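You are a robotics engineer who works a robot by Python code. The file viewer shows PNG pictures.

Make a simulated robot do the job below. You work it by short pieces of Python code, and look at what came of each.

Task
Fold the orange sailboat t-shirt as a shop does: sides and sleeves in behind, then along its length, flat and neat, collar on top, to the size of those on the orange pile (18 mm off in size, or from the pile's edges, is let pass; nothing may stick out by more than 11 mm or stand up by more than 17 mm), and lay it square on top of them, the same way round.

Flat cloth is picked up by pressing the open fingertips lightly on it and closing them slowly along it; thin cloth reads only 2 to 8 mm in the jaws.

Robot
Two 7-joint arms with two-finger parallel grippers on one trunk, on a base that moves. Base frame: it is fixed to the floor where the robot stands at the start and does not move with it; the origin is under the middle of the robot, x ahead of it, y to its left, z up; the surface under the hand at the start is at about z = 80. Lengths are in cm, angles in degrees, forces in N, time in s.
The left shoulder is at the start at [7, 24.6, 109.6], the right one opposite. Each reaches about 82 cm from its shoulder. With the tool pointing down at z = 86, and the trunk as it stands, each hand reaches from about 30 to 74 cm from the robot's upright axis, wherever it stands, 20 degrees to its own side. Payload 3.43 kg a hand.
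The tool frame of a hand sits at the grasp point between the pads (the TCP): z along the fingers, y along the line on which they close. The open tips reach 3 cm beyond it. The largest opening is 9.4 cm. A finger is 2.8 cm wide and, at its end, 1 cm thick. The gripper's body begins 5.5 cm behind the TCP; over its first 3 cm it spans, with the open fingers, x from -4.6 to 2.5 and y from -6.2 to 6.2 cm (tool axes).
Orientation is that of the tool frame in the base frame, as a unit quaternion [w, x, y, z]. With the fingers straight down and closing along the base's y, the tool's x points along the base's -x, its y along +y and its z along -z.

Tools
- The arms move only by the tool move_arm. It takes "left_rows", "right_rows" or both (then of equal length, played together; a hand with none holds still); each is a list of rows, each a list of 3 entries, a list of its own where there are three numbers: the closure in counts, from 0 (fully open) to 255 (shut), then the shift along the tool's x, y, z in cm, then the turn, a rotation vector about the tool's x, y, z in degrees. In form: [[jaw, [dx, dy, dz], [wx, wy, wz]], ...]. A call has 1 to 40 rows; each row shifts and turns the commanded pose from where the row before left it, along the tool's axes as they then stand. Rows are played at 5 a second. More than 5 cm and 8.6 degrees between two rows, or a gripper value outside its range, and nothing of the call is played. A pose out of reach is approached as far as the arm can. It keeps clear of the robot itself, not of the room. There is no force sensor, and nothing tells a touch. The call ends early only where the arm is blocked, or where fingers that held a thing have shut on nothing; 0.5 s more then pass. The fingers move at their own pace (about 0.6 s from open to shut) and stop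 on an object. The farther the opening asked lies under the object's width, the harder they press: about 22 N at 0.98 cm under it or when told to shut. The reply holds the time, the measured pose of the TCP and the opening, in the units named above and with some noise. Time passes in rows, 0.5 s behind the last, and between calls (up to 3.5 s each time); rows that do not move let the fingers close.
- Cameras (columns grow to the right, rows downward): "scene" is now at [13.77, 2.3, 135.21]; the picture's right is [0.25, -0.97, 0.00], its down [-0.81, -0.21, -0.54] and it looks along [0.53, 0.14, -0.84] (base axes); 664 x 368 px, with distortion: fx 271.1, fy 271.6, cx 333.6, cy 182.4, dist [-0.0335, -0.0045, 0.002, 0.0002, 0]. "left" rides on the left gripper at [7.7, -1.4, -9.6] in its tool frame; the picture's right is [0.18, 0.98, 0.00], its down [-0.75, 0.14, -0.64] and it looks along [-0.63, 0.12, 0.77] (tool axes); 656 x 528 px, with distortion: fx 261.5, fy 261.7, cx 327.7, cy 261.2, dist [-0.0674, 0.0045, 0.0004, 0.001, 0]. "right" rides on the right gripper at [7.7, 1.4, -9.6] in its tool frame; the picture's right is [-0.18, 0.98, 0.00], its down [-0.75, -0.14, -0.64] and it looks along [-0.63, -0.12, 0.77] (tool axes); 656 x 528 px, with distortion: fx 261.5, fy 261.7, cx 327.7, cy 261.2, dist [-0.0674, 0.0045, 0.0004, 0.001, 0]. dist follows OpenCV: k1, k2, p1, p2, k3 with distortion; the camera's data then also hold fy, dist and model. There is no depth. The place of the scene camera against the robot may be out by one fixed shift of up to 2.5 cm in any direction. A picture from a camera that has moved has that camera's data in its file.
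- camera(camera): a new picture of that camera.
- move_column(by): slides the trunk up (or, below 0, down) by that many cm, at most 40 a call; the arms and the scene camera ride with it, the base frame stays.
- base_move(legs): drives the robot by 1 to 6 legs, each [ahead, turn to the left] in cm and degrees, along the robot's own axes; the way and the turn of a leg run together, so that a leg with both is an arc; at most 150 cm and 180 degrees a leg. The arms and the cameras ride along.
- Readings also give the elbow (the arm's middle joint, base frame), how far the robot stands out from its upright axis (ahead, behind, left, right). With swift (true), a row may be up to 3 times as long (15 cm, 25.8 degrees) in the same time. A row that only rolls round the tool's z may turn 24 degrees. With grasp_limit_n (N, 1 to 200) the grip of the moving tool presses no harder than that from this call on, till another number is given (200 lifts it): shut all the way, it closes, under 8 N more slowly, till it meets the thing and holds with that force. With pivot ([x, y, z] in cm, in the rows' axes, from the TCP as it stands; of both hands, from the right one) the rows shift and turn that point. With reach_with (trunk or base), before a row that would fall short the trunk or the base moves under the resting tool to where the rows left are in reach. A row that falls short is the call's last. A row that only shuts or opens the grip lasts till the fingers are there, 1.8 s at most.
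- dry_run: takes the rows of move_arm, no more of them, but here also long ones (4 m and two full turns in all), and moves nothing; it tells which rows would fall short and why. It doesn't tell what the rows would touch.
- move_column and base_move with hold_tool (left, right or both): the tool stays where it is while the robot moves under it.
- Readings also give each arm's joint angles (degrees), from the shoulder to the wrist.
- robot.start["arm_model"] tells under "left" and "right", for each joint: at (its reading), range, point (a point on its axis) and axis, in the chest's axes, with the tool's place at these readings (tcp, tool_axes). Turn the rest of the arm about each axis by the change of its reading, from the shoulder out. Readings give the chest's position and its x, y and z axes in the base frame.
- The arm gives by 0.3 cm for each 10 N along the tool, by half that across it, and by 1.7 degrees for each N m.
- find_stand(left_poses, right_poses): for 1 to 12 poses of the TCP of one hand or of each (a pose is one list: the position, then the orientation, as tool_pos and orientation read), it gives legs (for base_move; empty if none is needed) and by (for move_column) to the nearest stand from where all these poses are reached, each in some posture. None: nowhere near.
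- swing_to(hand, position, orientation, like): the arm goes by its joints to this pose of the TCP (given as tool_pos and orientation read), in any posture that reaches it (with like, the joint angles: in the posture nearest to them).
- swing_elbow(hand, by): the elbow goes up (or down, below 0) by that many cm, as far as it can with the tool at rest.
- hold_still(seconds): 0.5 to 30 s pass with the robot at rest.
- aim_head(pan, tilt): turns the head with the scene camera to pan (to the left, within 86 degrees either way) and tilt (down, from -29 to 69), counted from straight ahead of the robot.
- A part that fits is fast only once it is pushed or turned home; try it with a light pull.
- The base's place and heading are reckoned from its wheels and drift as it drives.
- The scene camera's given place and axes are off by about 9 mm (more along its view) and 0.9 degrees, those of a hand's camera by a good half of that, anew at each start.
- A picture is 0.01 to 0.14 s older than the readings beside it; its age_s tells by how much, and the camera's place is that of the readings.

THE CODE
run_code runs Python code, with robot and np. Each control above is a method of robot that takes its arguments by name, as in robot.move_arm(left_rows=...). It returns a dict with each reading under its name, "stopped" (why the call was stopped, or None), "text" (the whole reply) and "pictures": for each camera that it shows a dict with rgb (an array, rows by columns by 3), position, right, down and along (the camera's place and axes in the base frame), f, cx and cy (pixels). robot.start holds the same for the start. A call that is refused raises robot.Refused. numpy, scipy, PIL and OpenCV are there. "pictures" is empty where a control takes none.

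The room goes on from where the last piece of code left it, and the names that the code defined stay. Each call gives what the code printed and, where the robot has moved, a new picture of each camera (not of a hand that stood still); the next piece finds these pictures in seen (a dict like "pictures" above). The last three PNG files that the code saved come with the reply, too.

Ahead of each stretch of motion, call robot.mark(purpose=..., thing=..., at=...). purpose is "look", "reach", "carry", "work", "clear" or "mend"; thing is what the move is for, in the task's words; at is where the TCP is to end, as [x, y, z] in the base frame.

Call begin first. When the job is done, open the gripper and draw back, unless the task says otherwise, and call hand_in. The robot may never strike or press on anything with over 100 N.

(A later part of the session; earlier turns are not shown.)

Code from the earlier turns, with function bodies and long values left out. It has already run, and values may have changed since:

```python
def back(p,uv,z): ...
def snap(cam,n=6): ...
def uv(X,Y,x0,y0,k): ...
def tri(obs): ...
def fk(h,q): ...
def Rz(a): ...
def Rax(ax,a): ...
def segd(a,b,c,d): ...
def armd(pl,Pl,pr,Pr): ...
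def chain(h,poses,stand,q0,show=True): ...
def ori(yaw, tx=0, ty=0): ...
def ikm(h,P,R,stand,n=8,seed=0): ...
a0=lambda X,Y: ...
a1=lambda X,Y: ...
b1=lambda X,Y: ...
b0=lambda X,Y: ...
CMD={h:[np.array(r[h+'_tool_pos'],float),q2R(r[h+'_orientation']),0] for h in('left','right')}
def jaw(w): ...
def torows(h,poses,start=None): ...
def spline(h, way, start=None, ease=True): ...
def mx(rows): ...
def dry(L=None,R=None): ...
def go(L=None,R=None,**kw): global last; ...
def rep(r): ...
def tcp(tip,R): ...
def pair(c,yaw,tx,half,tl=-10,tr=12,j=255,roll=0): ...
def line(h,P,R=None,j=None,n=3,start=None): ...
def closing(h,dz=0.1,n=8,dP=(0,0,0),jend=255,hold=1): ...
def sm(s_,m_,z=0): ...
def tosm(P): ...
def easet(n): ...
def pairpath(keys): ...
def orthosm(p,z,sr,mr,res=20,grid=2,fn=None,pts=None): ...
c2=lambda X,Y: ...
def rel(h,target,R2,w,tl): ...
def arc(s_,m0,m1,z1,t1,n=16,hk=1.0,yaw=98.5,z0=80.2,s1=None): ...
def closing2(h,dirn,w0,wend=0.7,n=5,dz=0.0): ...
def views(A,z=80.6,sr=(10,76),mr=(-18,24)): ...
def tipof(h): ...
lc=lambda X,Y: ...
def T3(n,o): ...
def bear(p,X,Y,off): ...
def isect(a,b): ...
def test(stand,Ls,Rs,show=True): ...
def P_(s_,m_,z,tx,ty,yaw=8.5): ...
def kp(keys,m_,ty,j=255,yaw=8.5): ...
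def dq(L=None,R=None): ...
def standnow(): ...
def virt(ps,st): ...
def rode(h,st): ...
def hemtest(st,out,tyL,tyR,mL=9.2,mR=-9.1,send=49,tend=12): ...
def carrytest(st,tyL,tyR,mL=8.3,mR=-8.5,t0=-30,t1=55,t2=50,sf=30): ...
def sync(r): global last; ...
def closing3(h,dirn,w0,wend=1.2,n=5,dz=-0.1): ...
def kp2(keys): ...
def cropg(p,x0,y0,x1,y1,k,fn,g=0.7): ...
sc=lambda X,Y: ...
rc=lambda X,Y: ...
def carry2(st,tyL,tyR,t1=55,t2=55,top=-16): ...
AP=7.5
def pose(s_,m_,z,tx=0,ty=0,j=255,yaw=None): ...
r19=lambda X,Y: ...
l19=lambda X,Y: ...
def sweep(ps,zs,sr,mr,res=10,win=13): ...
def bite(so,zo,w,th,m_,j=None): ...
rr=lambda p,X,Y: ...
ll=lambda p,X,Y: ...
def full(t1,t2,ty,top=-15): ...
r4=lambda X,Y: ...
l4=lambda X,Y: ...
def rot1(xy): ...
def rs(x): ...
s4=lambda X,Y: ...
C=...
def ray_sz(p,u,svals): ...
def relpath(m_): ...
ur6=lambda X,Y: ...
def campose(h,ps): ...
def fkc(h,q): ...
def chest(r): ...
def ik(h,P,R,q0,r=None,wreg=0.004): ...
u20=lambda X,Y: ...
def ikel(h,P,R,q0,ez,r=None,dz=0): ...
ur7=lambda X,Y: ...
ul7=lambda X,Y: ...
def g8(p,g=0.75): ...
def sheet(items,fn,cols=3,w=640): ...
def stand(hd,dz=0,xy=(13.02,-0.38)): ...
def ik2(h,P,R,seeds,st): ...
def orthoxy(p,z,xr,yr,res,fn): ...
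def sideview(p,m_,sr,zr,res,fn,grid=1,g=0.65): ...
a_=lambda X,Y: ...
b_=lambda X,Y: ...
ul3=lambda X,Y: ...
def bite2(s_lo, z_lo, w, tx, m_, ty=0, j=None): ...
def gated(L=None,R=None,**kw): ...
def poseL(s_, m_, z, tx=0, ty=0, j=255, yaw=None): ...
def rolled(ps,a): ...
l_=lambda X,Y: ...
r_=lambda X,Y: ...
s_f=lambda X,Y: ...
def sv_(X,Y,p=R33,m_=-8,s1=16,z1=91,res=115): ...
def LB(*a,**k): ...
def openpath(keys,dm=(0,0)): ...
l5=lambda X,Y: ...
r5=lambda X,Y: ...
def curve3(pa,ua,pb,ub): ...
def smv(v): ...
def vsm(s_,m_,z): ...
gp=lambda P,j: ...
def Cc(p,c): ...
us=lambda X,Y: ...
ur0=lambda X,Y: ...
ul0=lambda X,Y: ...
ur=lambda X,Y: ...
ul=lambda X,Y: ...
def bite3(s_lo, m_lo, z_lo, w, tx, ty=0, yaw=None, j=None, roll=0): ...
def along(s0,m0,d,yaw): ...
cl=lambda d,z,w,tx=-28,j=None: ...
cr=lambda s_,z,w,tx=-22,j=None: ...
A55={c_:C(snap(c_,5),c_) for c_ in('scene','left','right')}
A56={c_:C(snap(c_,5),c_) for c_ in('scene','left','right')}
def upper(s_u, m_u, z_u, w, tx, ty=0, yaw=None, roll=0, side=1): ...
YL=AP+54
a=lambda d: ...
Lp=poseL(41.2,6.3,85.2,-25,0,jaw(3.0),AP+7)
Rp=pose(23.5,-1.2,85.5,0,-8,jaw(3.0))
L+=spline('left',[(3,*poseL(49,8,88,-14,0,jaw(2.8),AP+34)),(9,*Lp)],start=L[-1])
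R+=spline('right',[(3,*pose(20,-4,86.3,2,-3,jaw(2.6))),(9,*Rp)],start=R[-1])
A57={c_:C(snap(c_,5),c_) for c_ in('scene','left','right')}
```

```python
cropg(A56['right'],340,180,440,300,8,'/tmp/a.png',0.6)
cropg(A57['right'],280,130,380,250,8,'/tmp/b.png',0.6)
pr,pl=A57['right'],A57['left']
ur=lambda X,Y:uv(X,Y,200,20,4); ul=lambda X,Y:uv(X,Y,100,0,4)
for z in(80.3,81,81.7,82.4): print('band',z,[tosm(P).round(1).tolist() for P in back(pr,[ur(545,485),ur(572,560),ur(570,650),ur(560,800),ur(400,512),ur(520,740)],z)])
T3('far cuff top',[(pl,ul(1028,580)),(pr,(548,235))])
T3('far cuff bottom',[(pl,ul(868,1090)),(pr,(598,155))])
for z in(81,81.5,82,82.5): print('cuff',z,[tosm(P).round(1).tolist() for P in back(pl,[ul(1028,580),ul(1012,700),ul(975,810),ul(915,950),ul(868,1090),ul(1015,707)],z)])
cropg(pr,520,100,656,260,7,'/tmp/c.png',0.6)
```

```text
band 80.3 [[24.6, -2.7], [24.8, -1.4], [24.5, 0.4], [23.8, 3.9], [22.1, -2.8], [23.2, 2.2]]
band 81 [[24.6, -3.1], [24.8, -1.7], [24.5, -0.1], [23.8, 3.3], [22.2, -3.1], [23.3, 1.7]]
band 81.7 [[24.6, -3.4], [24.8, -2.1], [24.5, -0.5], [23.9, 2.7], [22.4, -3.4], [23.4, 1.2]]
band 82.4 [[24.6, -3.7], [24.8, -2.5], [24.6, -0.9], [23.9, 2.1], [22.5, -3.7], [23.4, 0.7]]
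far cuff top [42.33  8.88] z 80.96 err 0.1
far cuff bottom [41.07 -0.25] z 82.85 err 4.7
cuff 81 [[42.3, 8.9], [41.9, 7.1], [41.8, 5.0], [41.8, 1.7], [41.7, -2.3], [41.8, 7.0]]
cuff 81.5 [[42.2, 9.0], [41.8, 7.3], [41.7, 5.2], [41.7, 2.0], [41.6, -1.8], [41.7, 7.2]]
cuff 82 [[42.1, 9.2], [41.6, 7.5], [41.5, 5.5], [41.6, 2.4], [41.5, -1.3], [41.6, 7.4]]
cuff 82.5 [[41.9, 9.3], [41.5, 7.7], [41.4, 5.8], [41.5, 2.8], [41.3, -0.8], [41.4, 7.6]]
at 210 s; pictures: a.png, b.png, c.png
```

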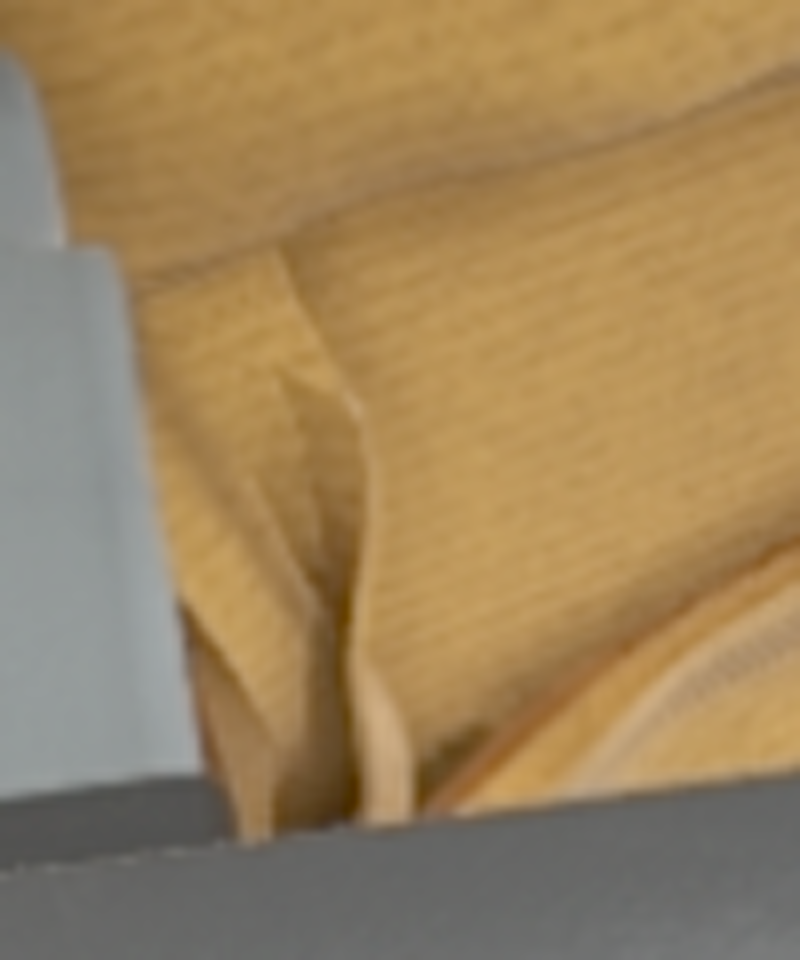

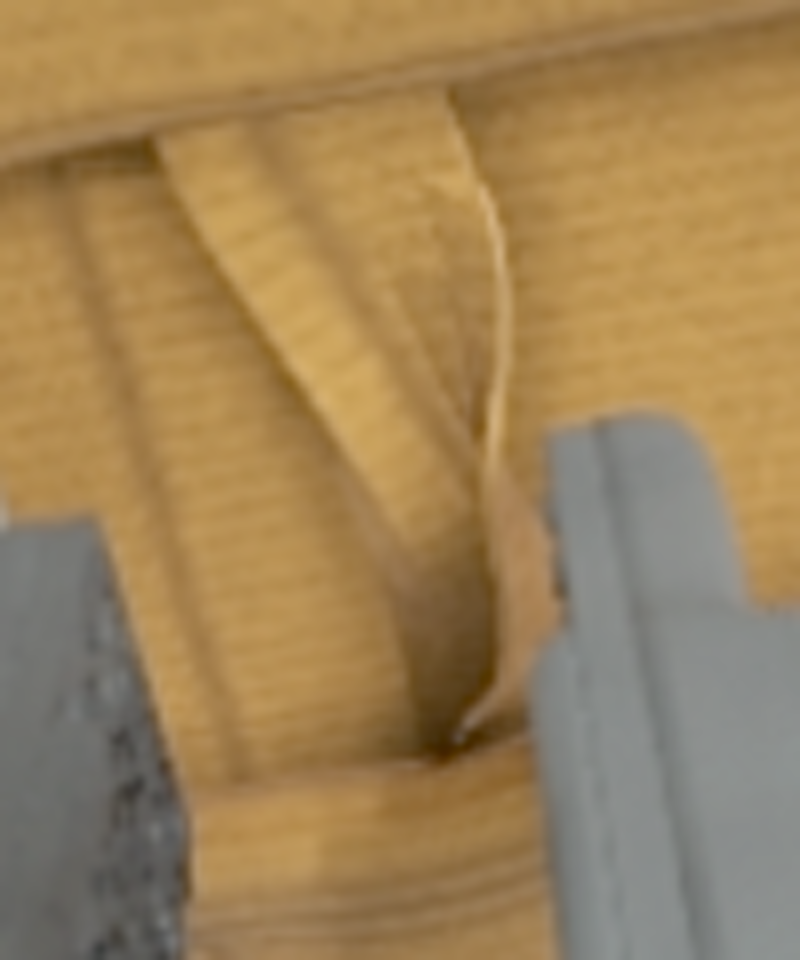

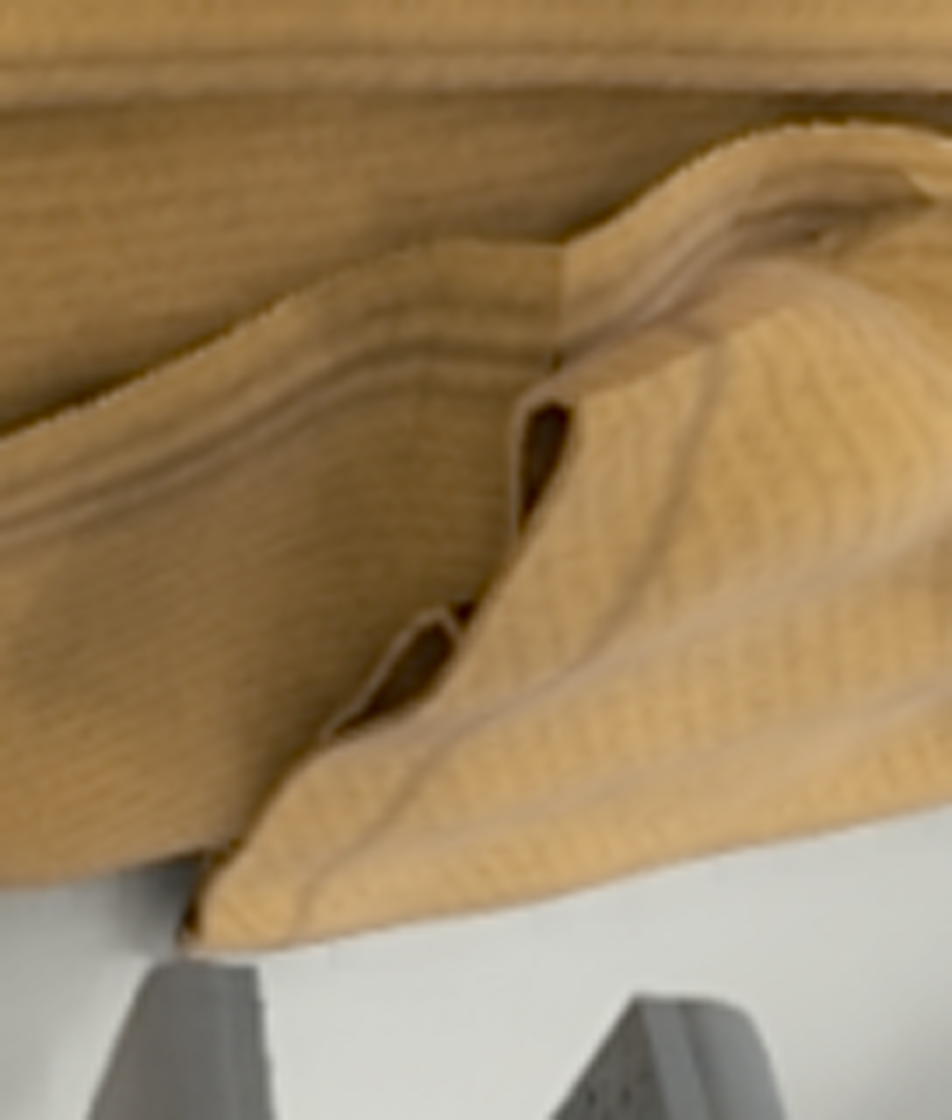

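```python
st=lambda s_,z:upper(s_,0.2,z,1.2,6,-4)
R=spline('right',[(4,*st(23.1,81.6)),(6,*st(23.0,80.42)),(11,*st(19.9,80.36)),(13,*st(19.7,82.2))])
YH=AP+90
hr=lambda m_,z,w,tx=35,j=None,s_=21.6:bite3(s_,m_,z,w,tx,0,YH,j)
print(smv(hr(2,81,3)[1][:,2]),smv(hr(2,81,3)[1][:,0]))
R+=spline('right',[(4,*pose(21,-0.2,85,10,-3,jaw(2),AP+24)),(13,*hr(0.6,83.4,3.2,32))],start=R[-1])
YF_=AP+3
cf=lambda d,z,w,tx=-35,j=None:bite3(*along(42.1,8.2,d,YF_),z,w,tx,0,YF_,j,180)
L=[tuple(CMD['left'])]*17+spline('left',[(4,*cf(-1.0,81.3,3.7)),(5,*cf(-0.7,80.62,3.7)),(9,*cf(1.3,80.62,3.6))])
robot.mark(purpose="mend",thing="far sleeve and hem of the t-shirt",at=[float(v) for v in R[-1][0]])
r=gated(L,R)
A58={c_:C(snap(c_,5),c_) for c_ in('scene','left','right')}
cropg(A58['left'],200,60,480,320,4,'/tmp/b.png',0.6)
cropg(A58['right'],120,20,560,320,4,'/tmp/c.png',0.6)
```

```text
[ 0.    0.57 -0.82] [-1.  0.  0.]
every row is in reach {'left': (np.float64(1.12), np.float64(3.3)), 'right': (np.float64(1.24), np.float64(8.68))}
Traceback (most recent call last):
  File "code164", line 11, in <module>
    r=gated(L,R)
  File "code105", line 4, in gated
    return go(L,R,**kw)
  File "code13", line 33, in go
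    r=robot.move_arm(**kw); last=r
Refused: row 19 steps farther than a row can; nothing moved
at 210 s; pictures: scene
```

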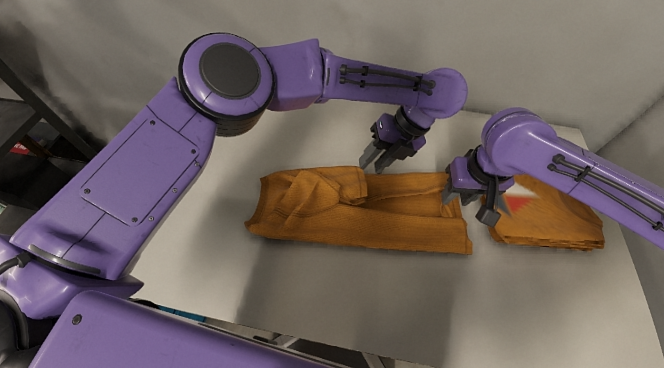

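```python
R=R[:13]; R+=spline('right',[(5,*pose(21,-0.2,85,11,-3,jaw(2),AP+28)),(14,*hr(0.6,83.4,3.2,32))],start=R[-1])
L=[L[0]]+L
r=gated(L,R)
A58={c_:C(snap(c_,5),c_) for c_ in('scene','left','right')}
cropg(A58['left'],200,60,480,320,4,'/tmp/b.png',0.6)
cropg(A58['right'],120,20,560,320,4,'/tmp/c.png',0.6)
```

```text
every row is in reach {'left': (np.float64(1.12), np.float64(3.3)), 'right': (np.float64(1.24), np.float64(8.08))}
t 216.3 stopped None chest [12.95, -0.42, 109.68]
left [65.56 -0.62 84.33] off [-0.02 -0.09  0.22] [-0.2  0.  -0.3] w 3.64 q [98.8, -12.0, 52.0, 52.4, -26.8, -121.8, -68.5] elbow [48.8, 13.7, 112.2]
right [ 60.57 -22.98  86.74] off [-0.11 -0.06 -0.05] [ 0.  -0.1  0.1] w 3.19 q [77.2, 65.6, 90.8, 128.0, -105.9, -78.0, -9.2] elbow [31.1, -51.4, 106.5]
at 216 s; pictures: scene, right, left, b.png, c.png
```

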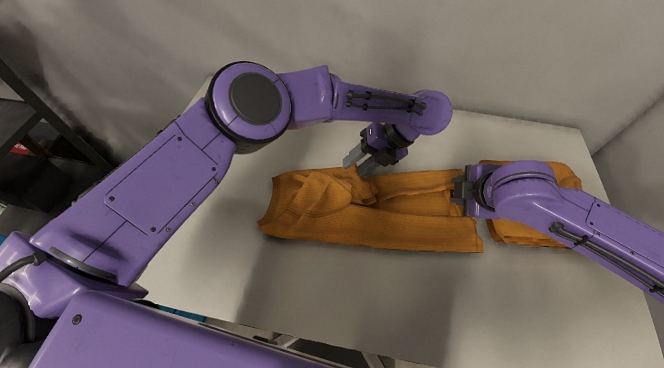

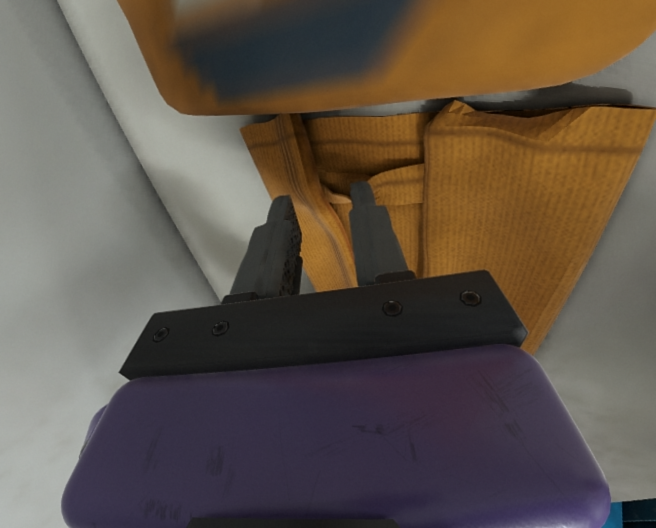

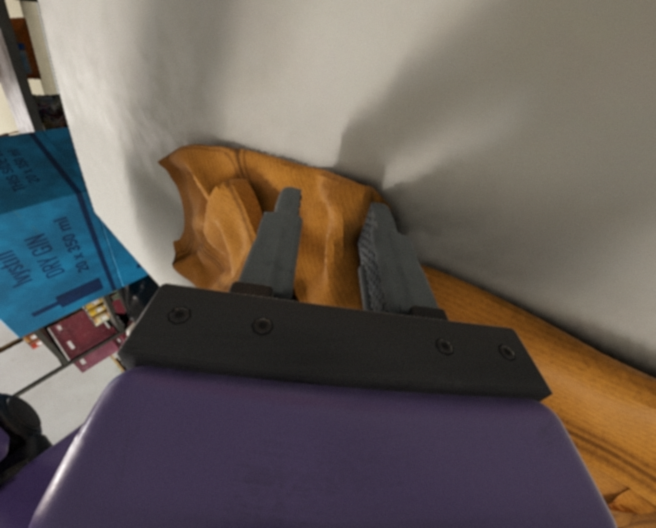

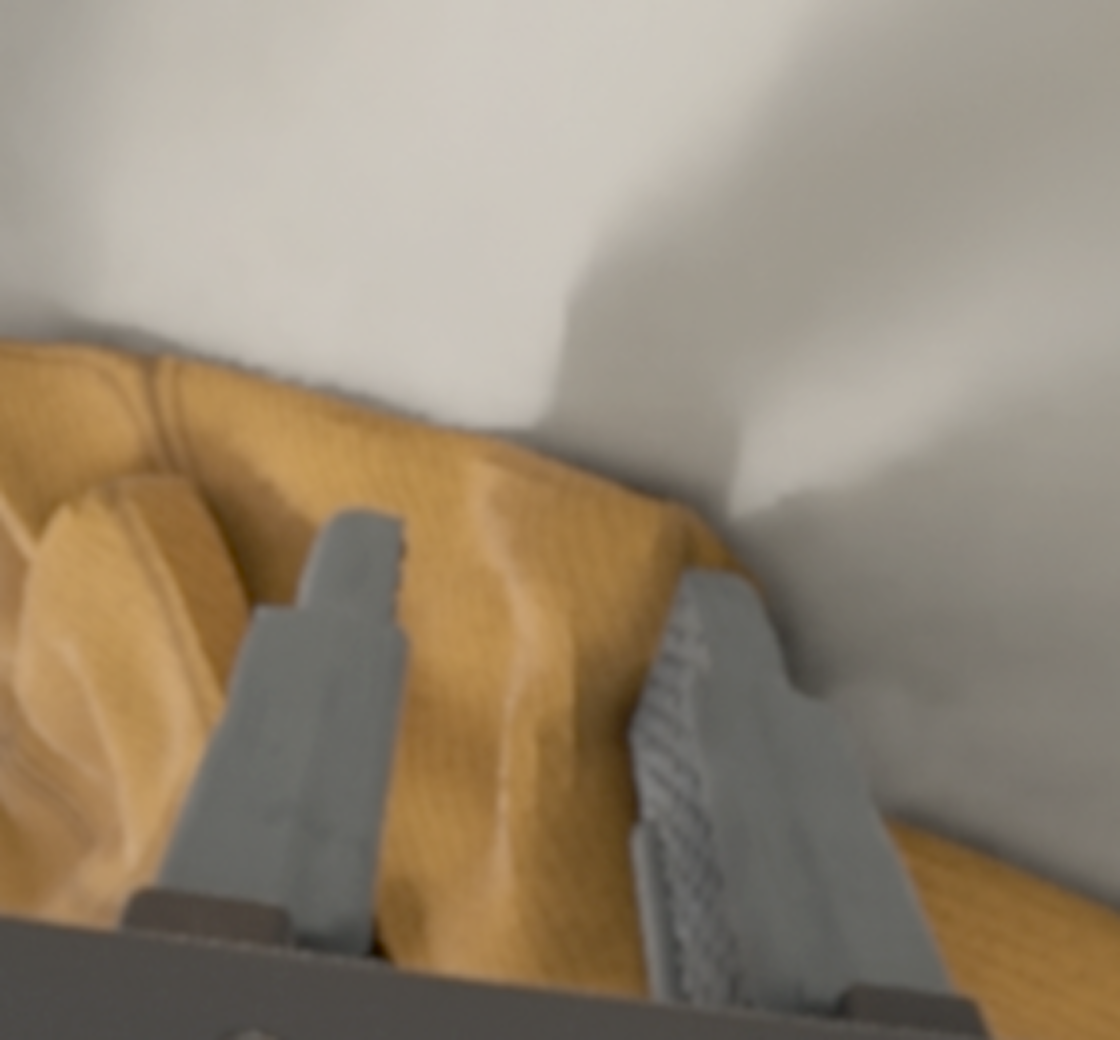

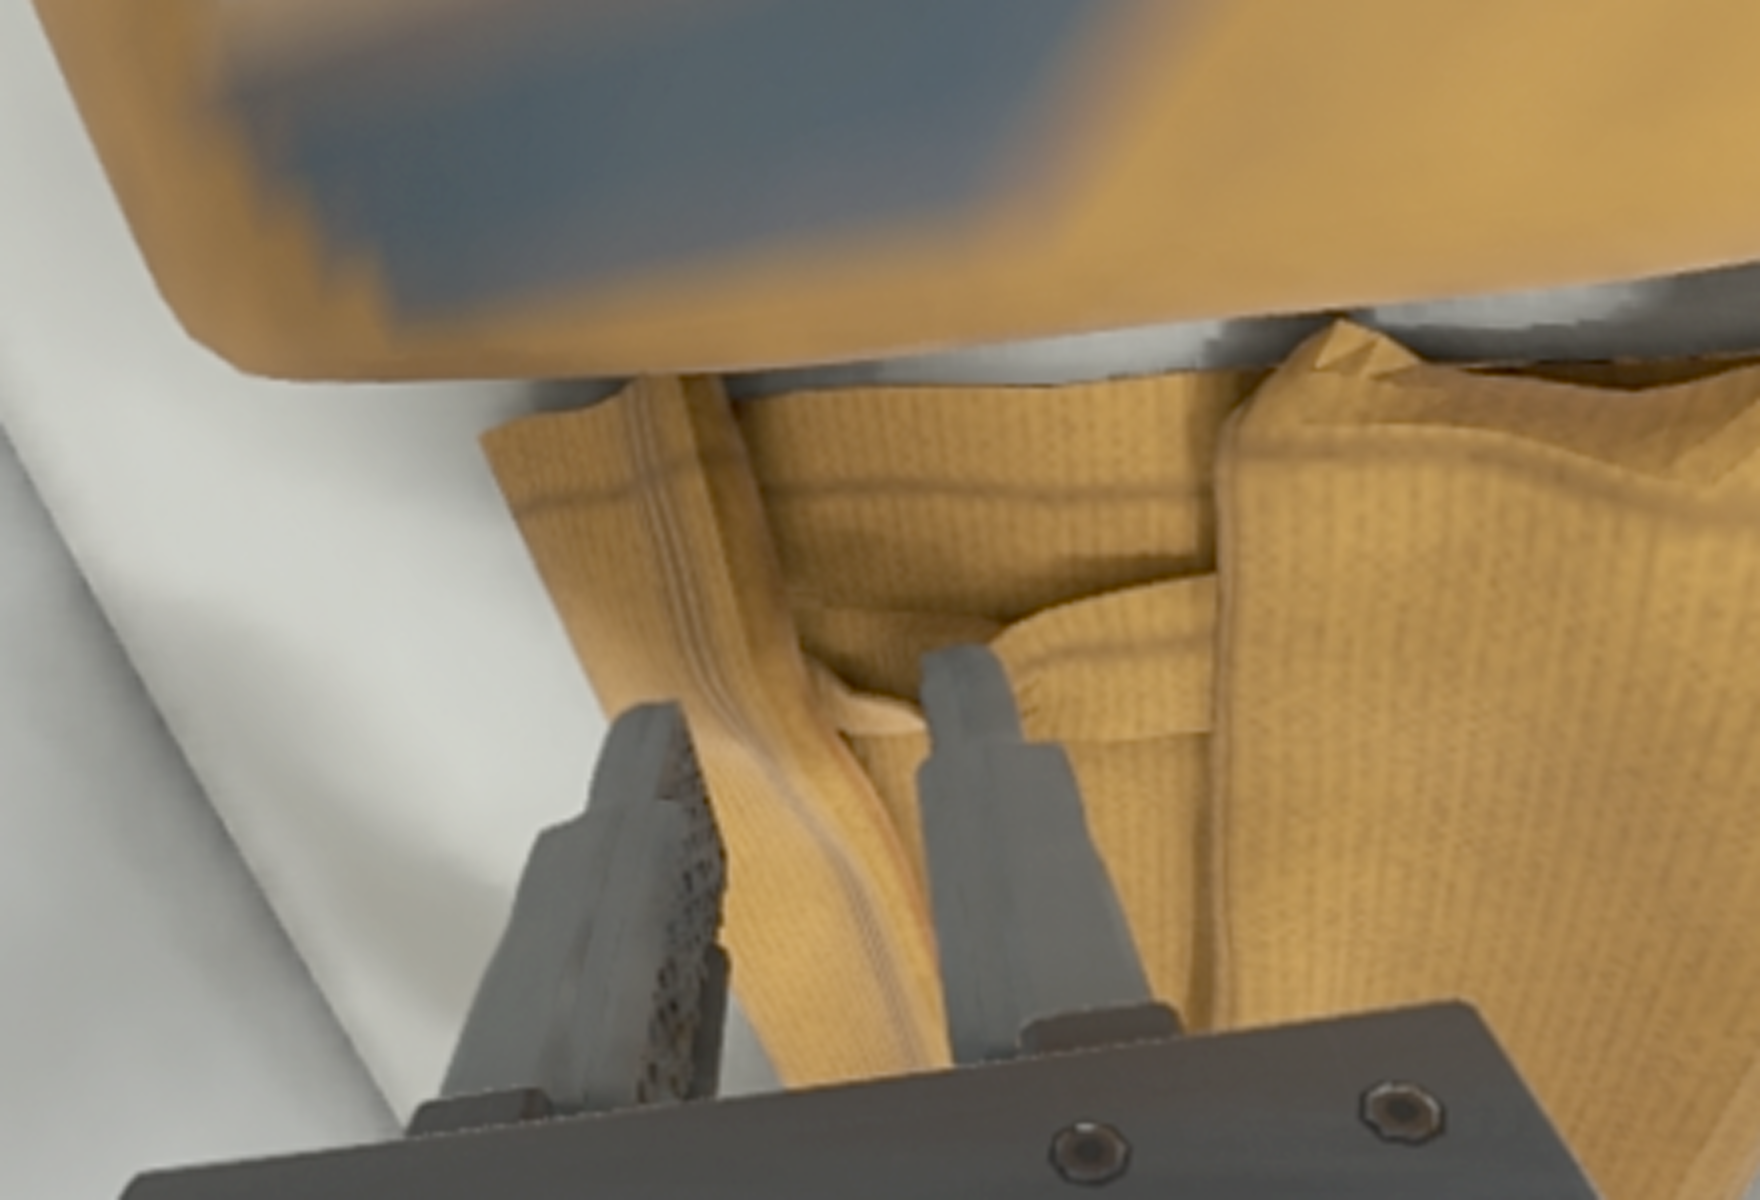

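```python
pr,pl,ps=A58['right'],A58['left'],A58['scene']
ur=lambda X,Y:uv(X,Y,120,20,4); ul=lambda X,Y:uv(X,Y,200,60,4)
print('cuff stitch at top edge',tosm(back(pl,[ul(682,505)],80.5)[0]),tosm(back(pl,[ul(682,505)],81)[0]))
print('front hem',[tosm(P).round(1).tolist() for P in back(pr,[ur(760,400),ur(1000,385),ur(1200,372),ur(1700,355)],80.1)])
for z in(80.6,81.2,81.8): print('far flap edge',z,[tosm(P).round(1).tolist() for P in back(pr,[ur(722,378),ur(762,490),ur(800,640),ur(860,770),ur(925,920),ur(480,437)],z)])
for z in(80.4,81): print('near flap edge',z,[tosm(P).round(1).tolist() for P in back(pr,[ur(1220,450),ur(1212,750),ur(1212,1000)],z)], 'band',[tosm(P).round(1).tolist() for P in back(pr,[ur(1210,575),ur(1000,625),ur(1200,730),ur(830,680)],z)])
orthosm(ps,80.7,(14,72),(-18,14),res=30,fn='/tmp/a.png')
cropg(ps,330,150,400,215,14,'/tmp/b.png',0.6)
```

```text
cuff stitch at top edge [43.73058429  9.86035487] [43.55082392 10.07577115]
front hem [[17.7, 4.6], [17.7, 0.5], [17.6, -2.2], [17.6, -7.4]]
far flap edge 80.6 [[17.2, 4.9], [18.9, 4.6], [21.5, 4.5], [24.0, 3.8], [27.4, 2.9], [17.8, 10.9]]
far flap edge 81.2 [[17.1, 4.4], [18.7, 4.1], [21.2, 4.0], [23.6, 3.3], [26.8, 2.5], [17.6, 10.1]]
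far flap edge 81.8 [[16.9, 3.9], [18.5, 3.6], [20.8, 3.6], [23.2, 2.9], [26.2, 2.1], [17.5, 9.4]]
near flap edge 80.4 [[18.5, -2.5], [22.8, -2.6], [27.9, -2.8]] band [[20.1, -2.5], [21.1, 0.7], [22.5, -2.4], [22.3, 4.2]]
near flap edge 81 [[18.3, -2.7], [22.4, -2.7], [27.3, -2.9]] band [[19.9, -2.6], [20.8, 0.4], [22.1, -2.6], [22.0, 3.7]]
at 216 s; pictures: a.png, b.png
```

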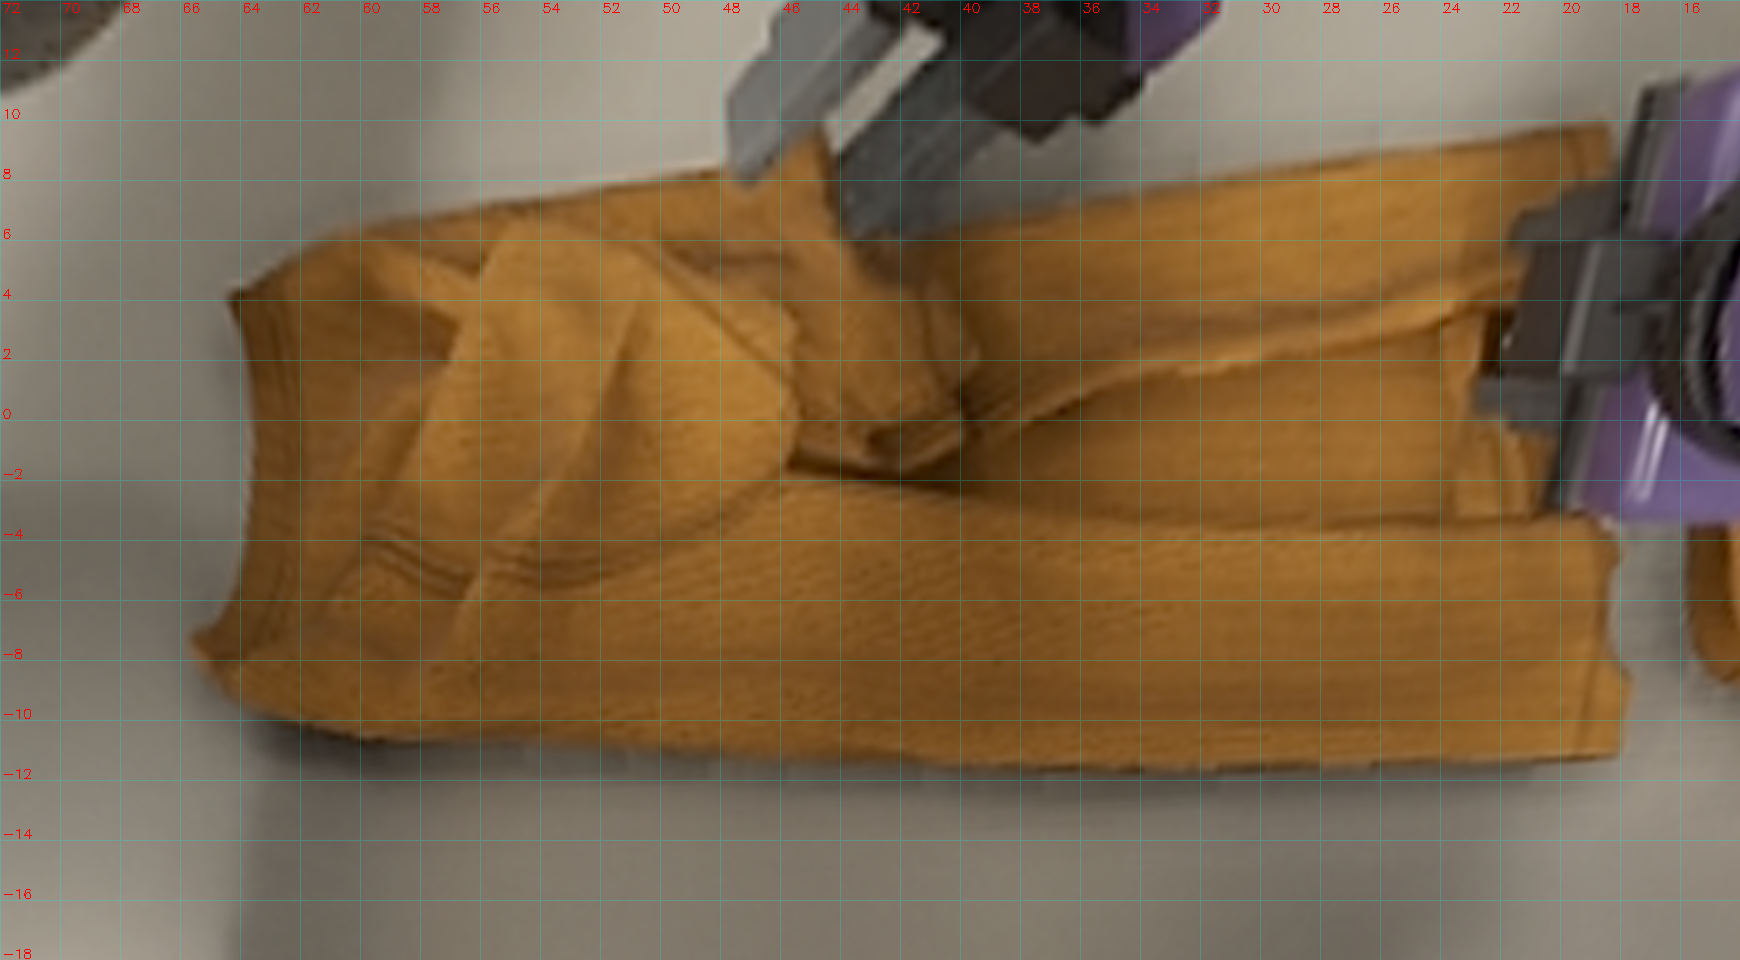

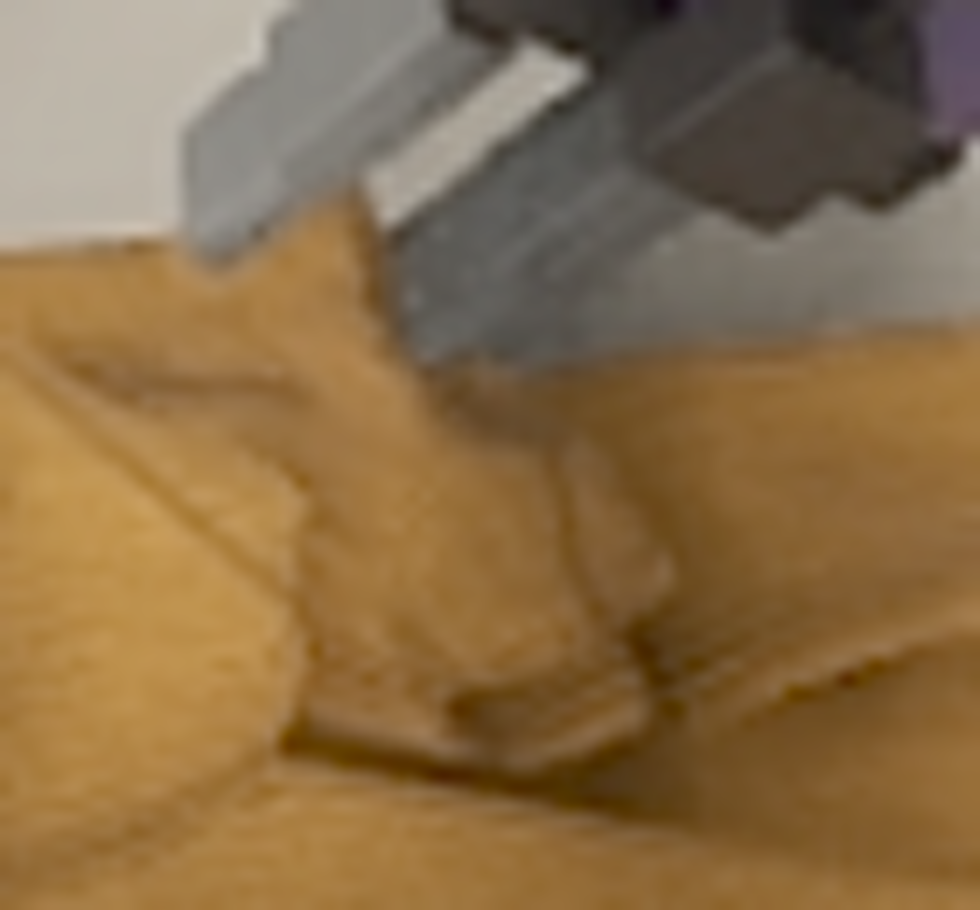

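```python
L=spline('left',[(3,*cf(-0.3,80.9,3.6)),(5,*cf(-1.2,81.6,3.6)),(8,*cf(-3.6,82.0,3.6))])
hr=lambda m_,z,w,tx=32,j=None,s_=19.3:bite3(s_,m_,z,w,tx,0,YH,j)
R=spline('right',[(3,*hr(1.8,81.6,3.2)),(5,*hr(2.6,80.8,3.2)),(8,*hr(4.5,80.8,3.2))])
r=gated(L,R)
A59={c_:C(snap(c_,5),c_) for c_ in('scene','left','right')}
cropg(A59['left'],200,60,480,320,4,'/tmp/b.png',0.6)
cropg(A59['right'],200,80,480,320,4,'/tmp/c.png',0.6)
cropg(A59['scene'],330,150,400,215,14,'/tmp/a.png',0.6)
```

```text
every row is in reach {'left': (np.float64(0.95), np.float64(0.0)), 'right': (np.float64(1.34), np.float64(0.0))}
t 218.5 stopped None chest [13.03, -0.37, 109.59]
left [66.51 -5.32 85.58] off [0.04 0.03 0.09] [-0.1  0.2 -0.2] w 3.67 q [88.1, -23.8, 63.4, 26.4, -30.5, -138.8, -65.8] elbow [46.0, 8.1, 107.4]
right [ 64.82 -24.71  84.2 ] off [-0.03 -0.02  0.01] [0.1 0.  0. ] w 3.19 q [74.4, 62.2, 91.4, 117.7, -107.6, -71.9, -16.8] elbow [32.4, -50.6, 105.3]
at 218 s; pictures: scene, right, left, b.png, c.png, a.png
```

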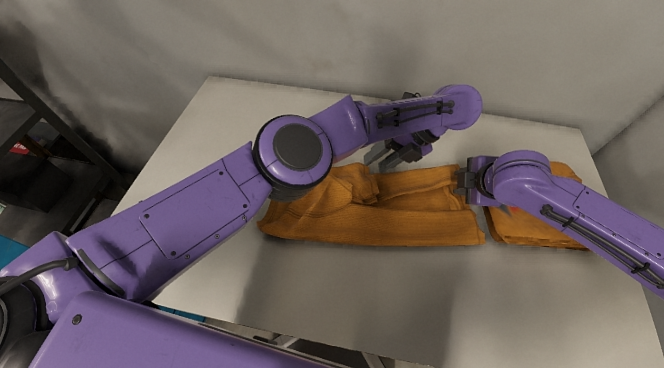

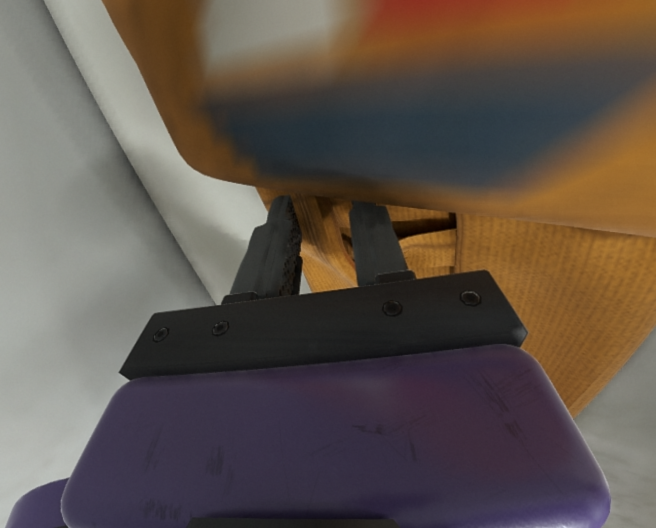

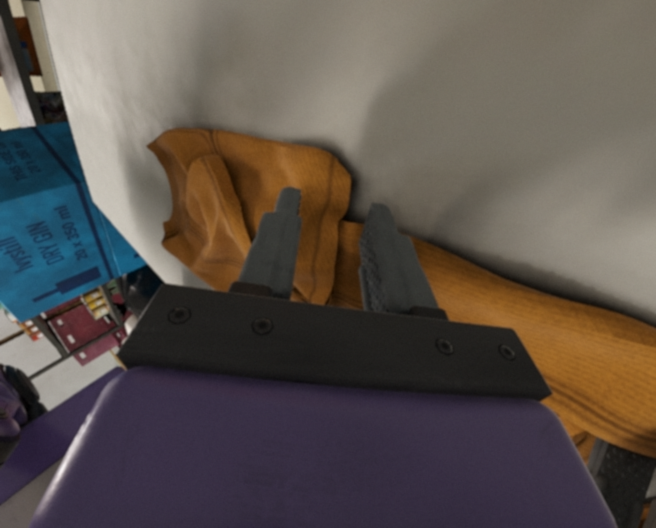

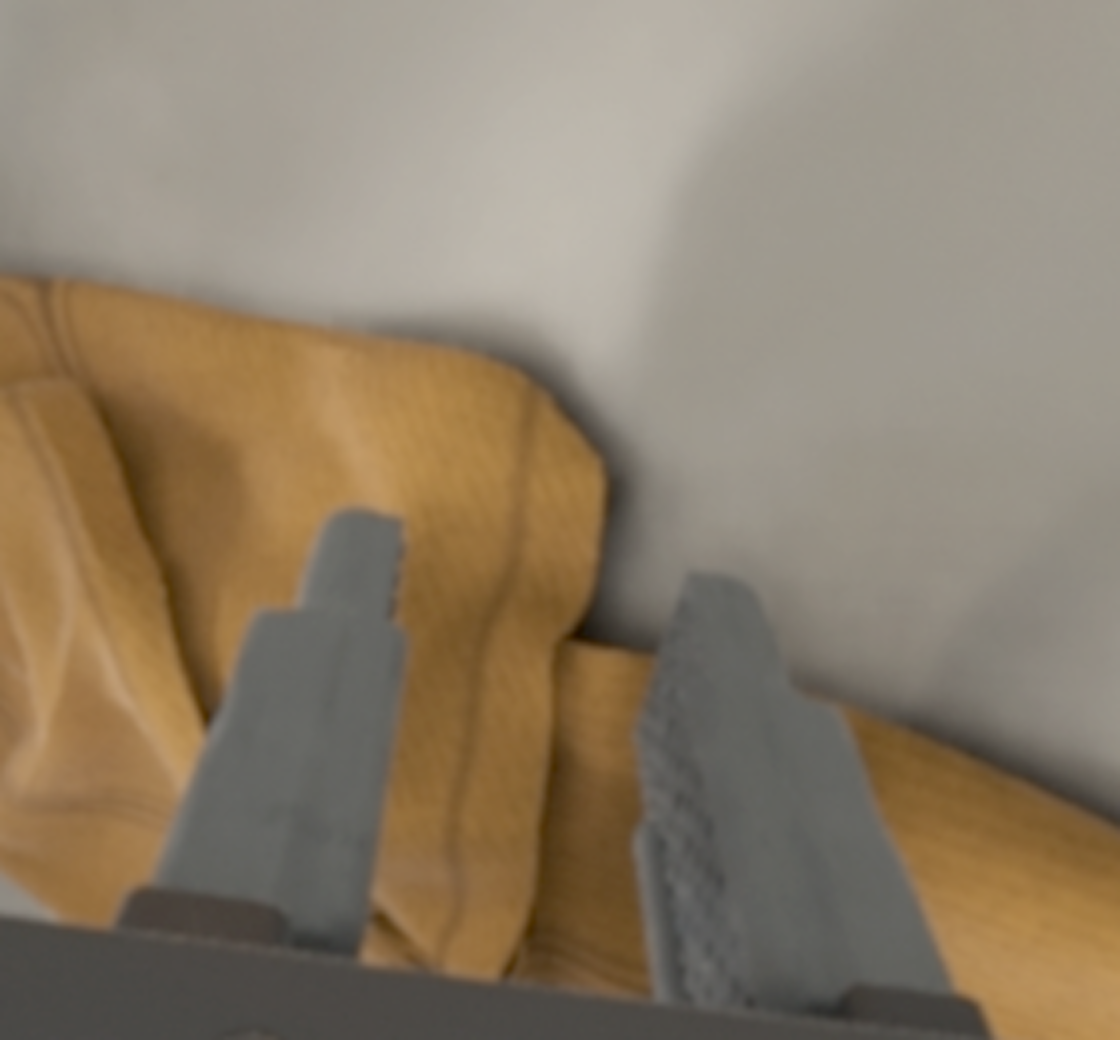

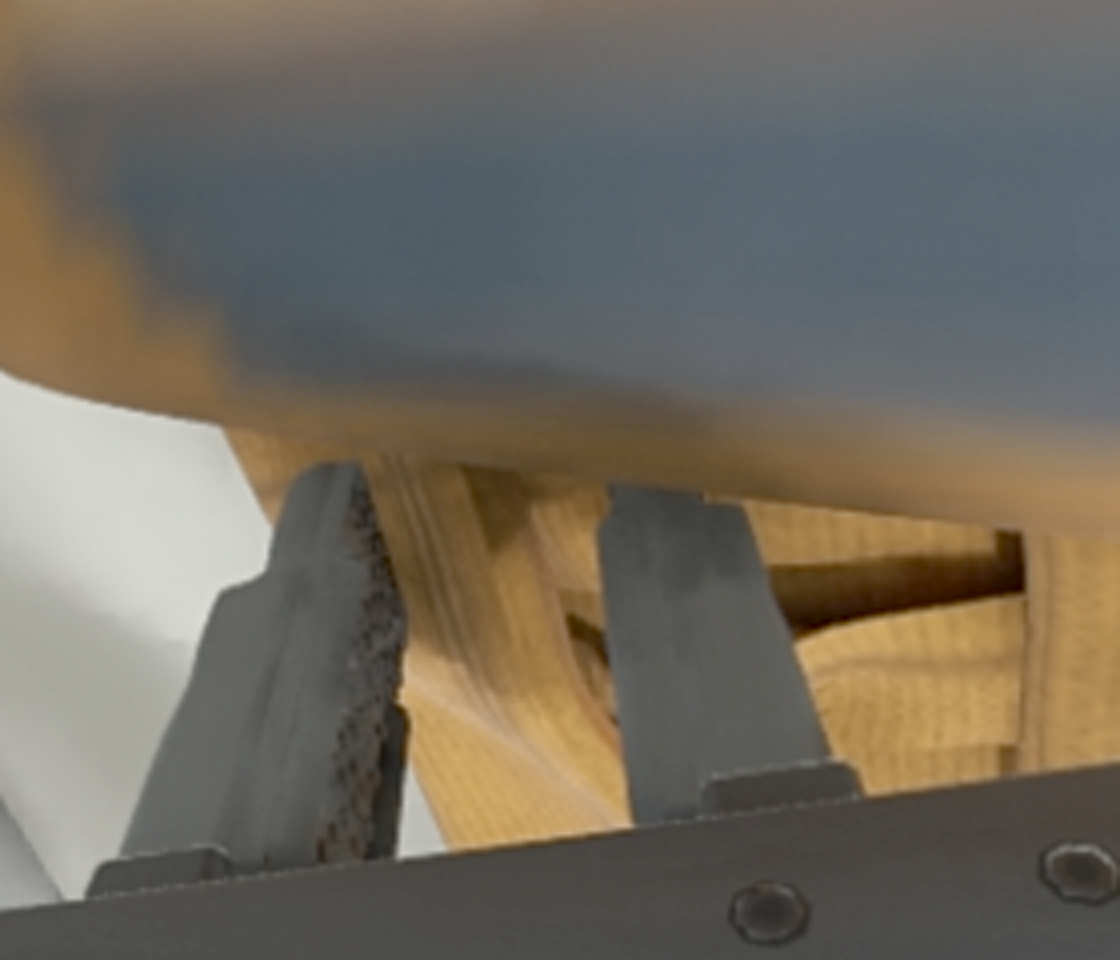

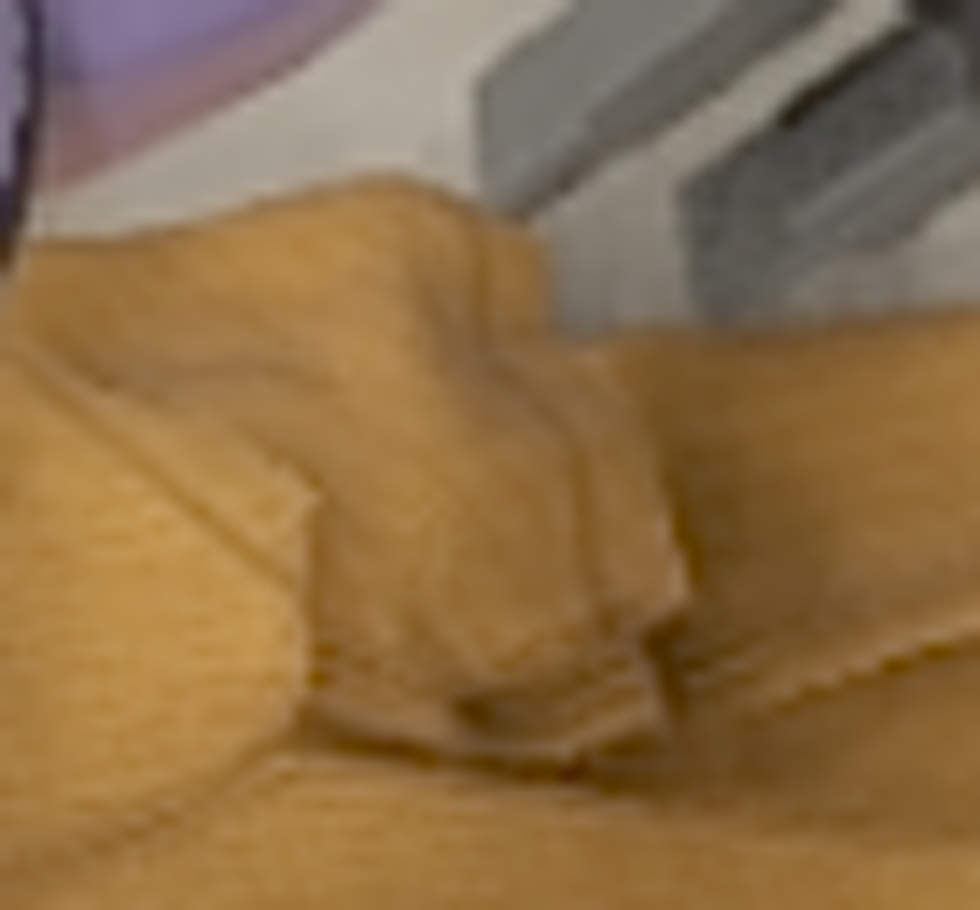

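```python
pr,pl,ps=A59['right'],A59['left'],A59['scene']
ur=lambda X,Y:uv(X,Y,200,80,4)
for z in(80.1,80.6,81.2): print('cuff',z,[tosm(P).round(1).tolist() for P in back(pl,[ul(605,465),ul(602,560),ul(580,625),ul(553,670),ul(545,800),ul(530,380)],z)])
T3('corner',[(pl,ul(605,465)),(ps,uv(545,235,330,150,14))])
for z in(80.4,81,81.6): print('rim',z,[tosm(P).round(1).tolist() for P in back(pr,[ur(520,485),ur(545,580),ur(572,650),ur(460,470),ur(410,470)],z)])
print('near flap edge',tosm(back(pr,[ur(1025,600)],80.6)[0]))
```

```text
cuff 80.1 [[40.9, 9.5], [40.5, 8.0], [40.5, 6.8], [40.7, 5.7], [40.1, 3.0], [42.6, 10.1]]
cuff 80.6 [[40.7, 9.7], [40.3, 8.3], [40.3, 7.1], [40.5, 6.0], [39.9, 3.5], [42.3, 10.3]]
cuff 81.2 [[40.4, 9.9], [40.0, 8.6], [40.0, 7.4], [40.3, 6.5], [39.7, 4.0], [42.0, 10.6]]
corner [41.21  9.41] z 79.87 err 1.8
rim 80.4 [[19.3, 6.3], [21.0, 6.2], [22.4, 5.9], [19.2, 7.3], [19.3, 8.4]]
rim 81 [[18.9, 5.8], [20.5, 5.7], [21.8, 5.5], [18.8, 6.8], [18.9, 7.8]]
rim 81.6 [[18.5, 5.3], [20.1, 5.3], [21.3, 5.0], [18.4, 6.3], [18.5, 7.2]]
near flap edge [19.84414837 -0.94971213]
at 218 s; pictures: none, as the robot has not moved
```

```python
cf=lambda s_,z,w,tx=-20,j=None:bite3(s_,8.4,z,w,tx,0,AP+3,j,180)
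L=[cf(39.2,81.7,3.6,-30),cf(39.7,81.0,3.4,-25),cf(40.1,80.48,3.2,-20),cf(40.6,80.44,3.0),cf(41.1,80.44,2.5),cf(41.4,80.44,1.8),cf(41.6,80.44,1.1),cf(41.7,80.5,0.3,-20,255),cf(41.7,80.5,0.3,-20,255),cf(41.7,80.5,0.3,-20,255)]
R=[hr(4.4,80.75,3.4,25),hr(4.3,80.62,3.6,17),hr(4.2,80.52,3.6,10),hr(4.2,80.5,3.0,10),hr(4.2,80.5,2.3,10),hr(4.2,80.52,1.6,10),hr(4.2,80.55,1.0,10),hr(4.2,80.6,0.3,10,255),hr(4.2,80.6,0.3,10,255),hr(4.2,80.6,0.3,10,255)]
L+=spline('left',[(4,*poseL(42.4,9.0,82.8,-18,0,255,AP+8))],start=L[-1]); R+=spline('right',[(4,*hr(4.2,82.4,0.3,10,255))],start=R[-1])
r=gated(L,R)
A60={c_:C(snap(c_,5),c_) for c_ in('scene','left','right')}
cropg(A60['left'],160,60,480,320,4,'/tmp/b.png',0.6)
cropg(A60['right'],200,80,520,320,4,'/tmp/c.png',0.6)
cropg(A60['scene'],330,150,500,260,9,'/tmp/a.png',0.6)
```

```text
every row is in reach {'left': (np.float64(1.04), np.float64(5.0)), 'right': (np.float64(0.66), np.float64(8.0))}
t 221.6 stopped None chest [13.01, -0.4, 109.53]
left [66.81 -2.03 85.71] off [0.03 0.03 0.06] [-0.2  0.2 -0.2] w 0.2 q [95.5, 0.9, 70.4, 61.4, -41.6, -114.2, -65.3] elbow [50.3, 19.6, 111.3]
right [ 64.35 -24.8   85.36] off [-0.06 -0.05 -0.02] [ 0.1 -0.3 -0. ] w 0.28 q [82.7, 53.4, 89.9, 104.8, -74.7, -92.7, -20.8] elbow [36.5, -48.1, 107.0]
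at 222 s; pictures: scene, right, left, b.png, c.png, a.png
```

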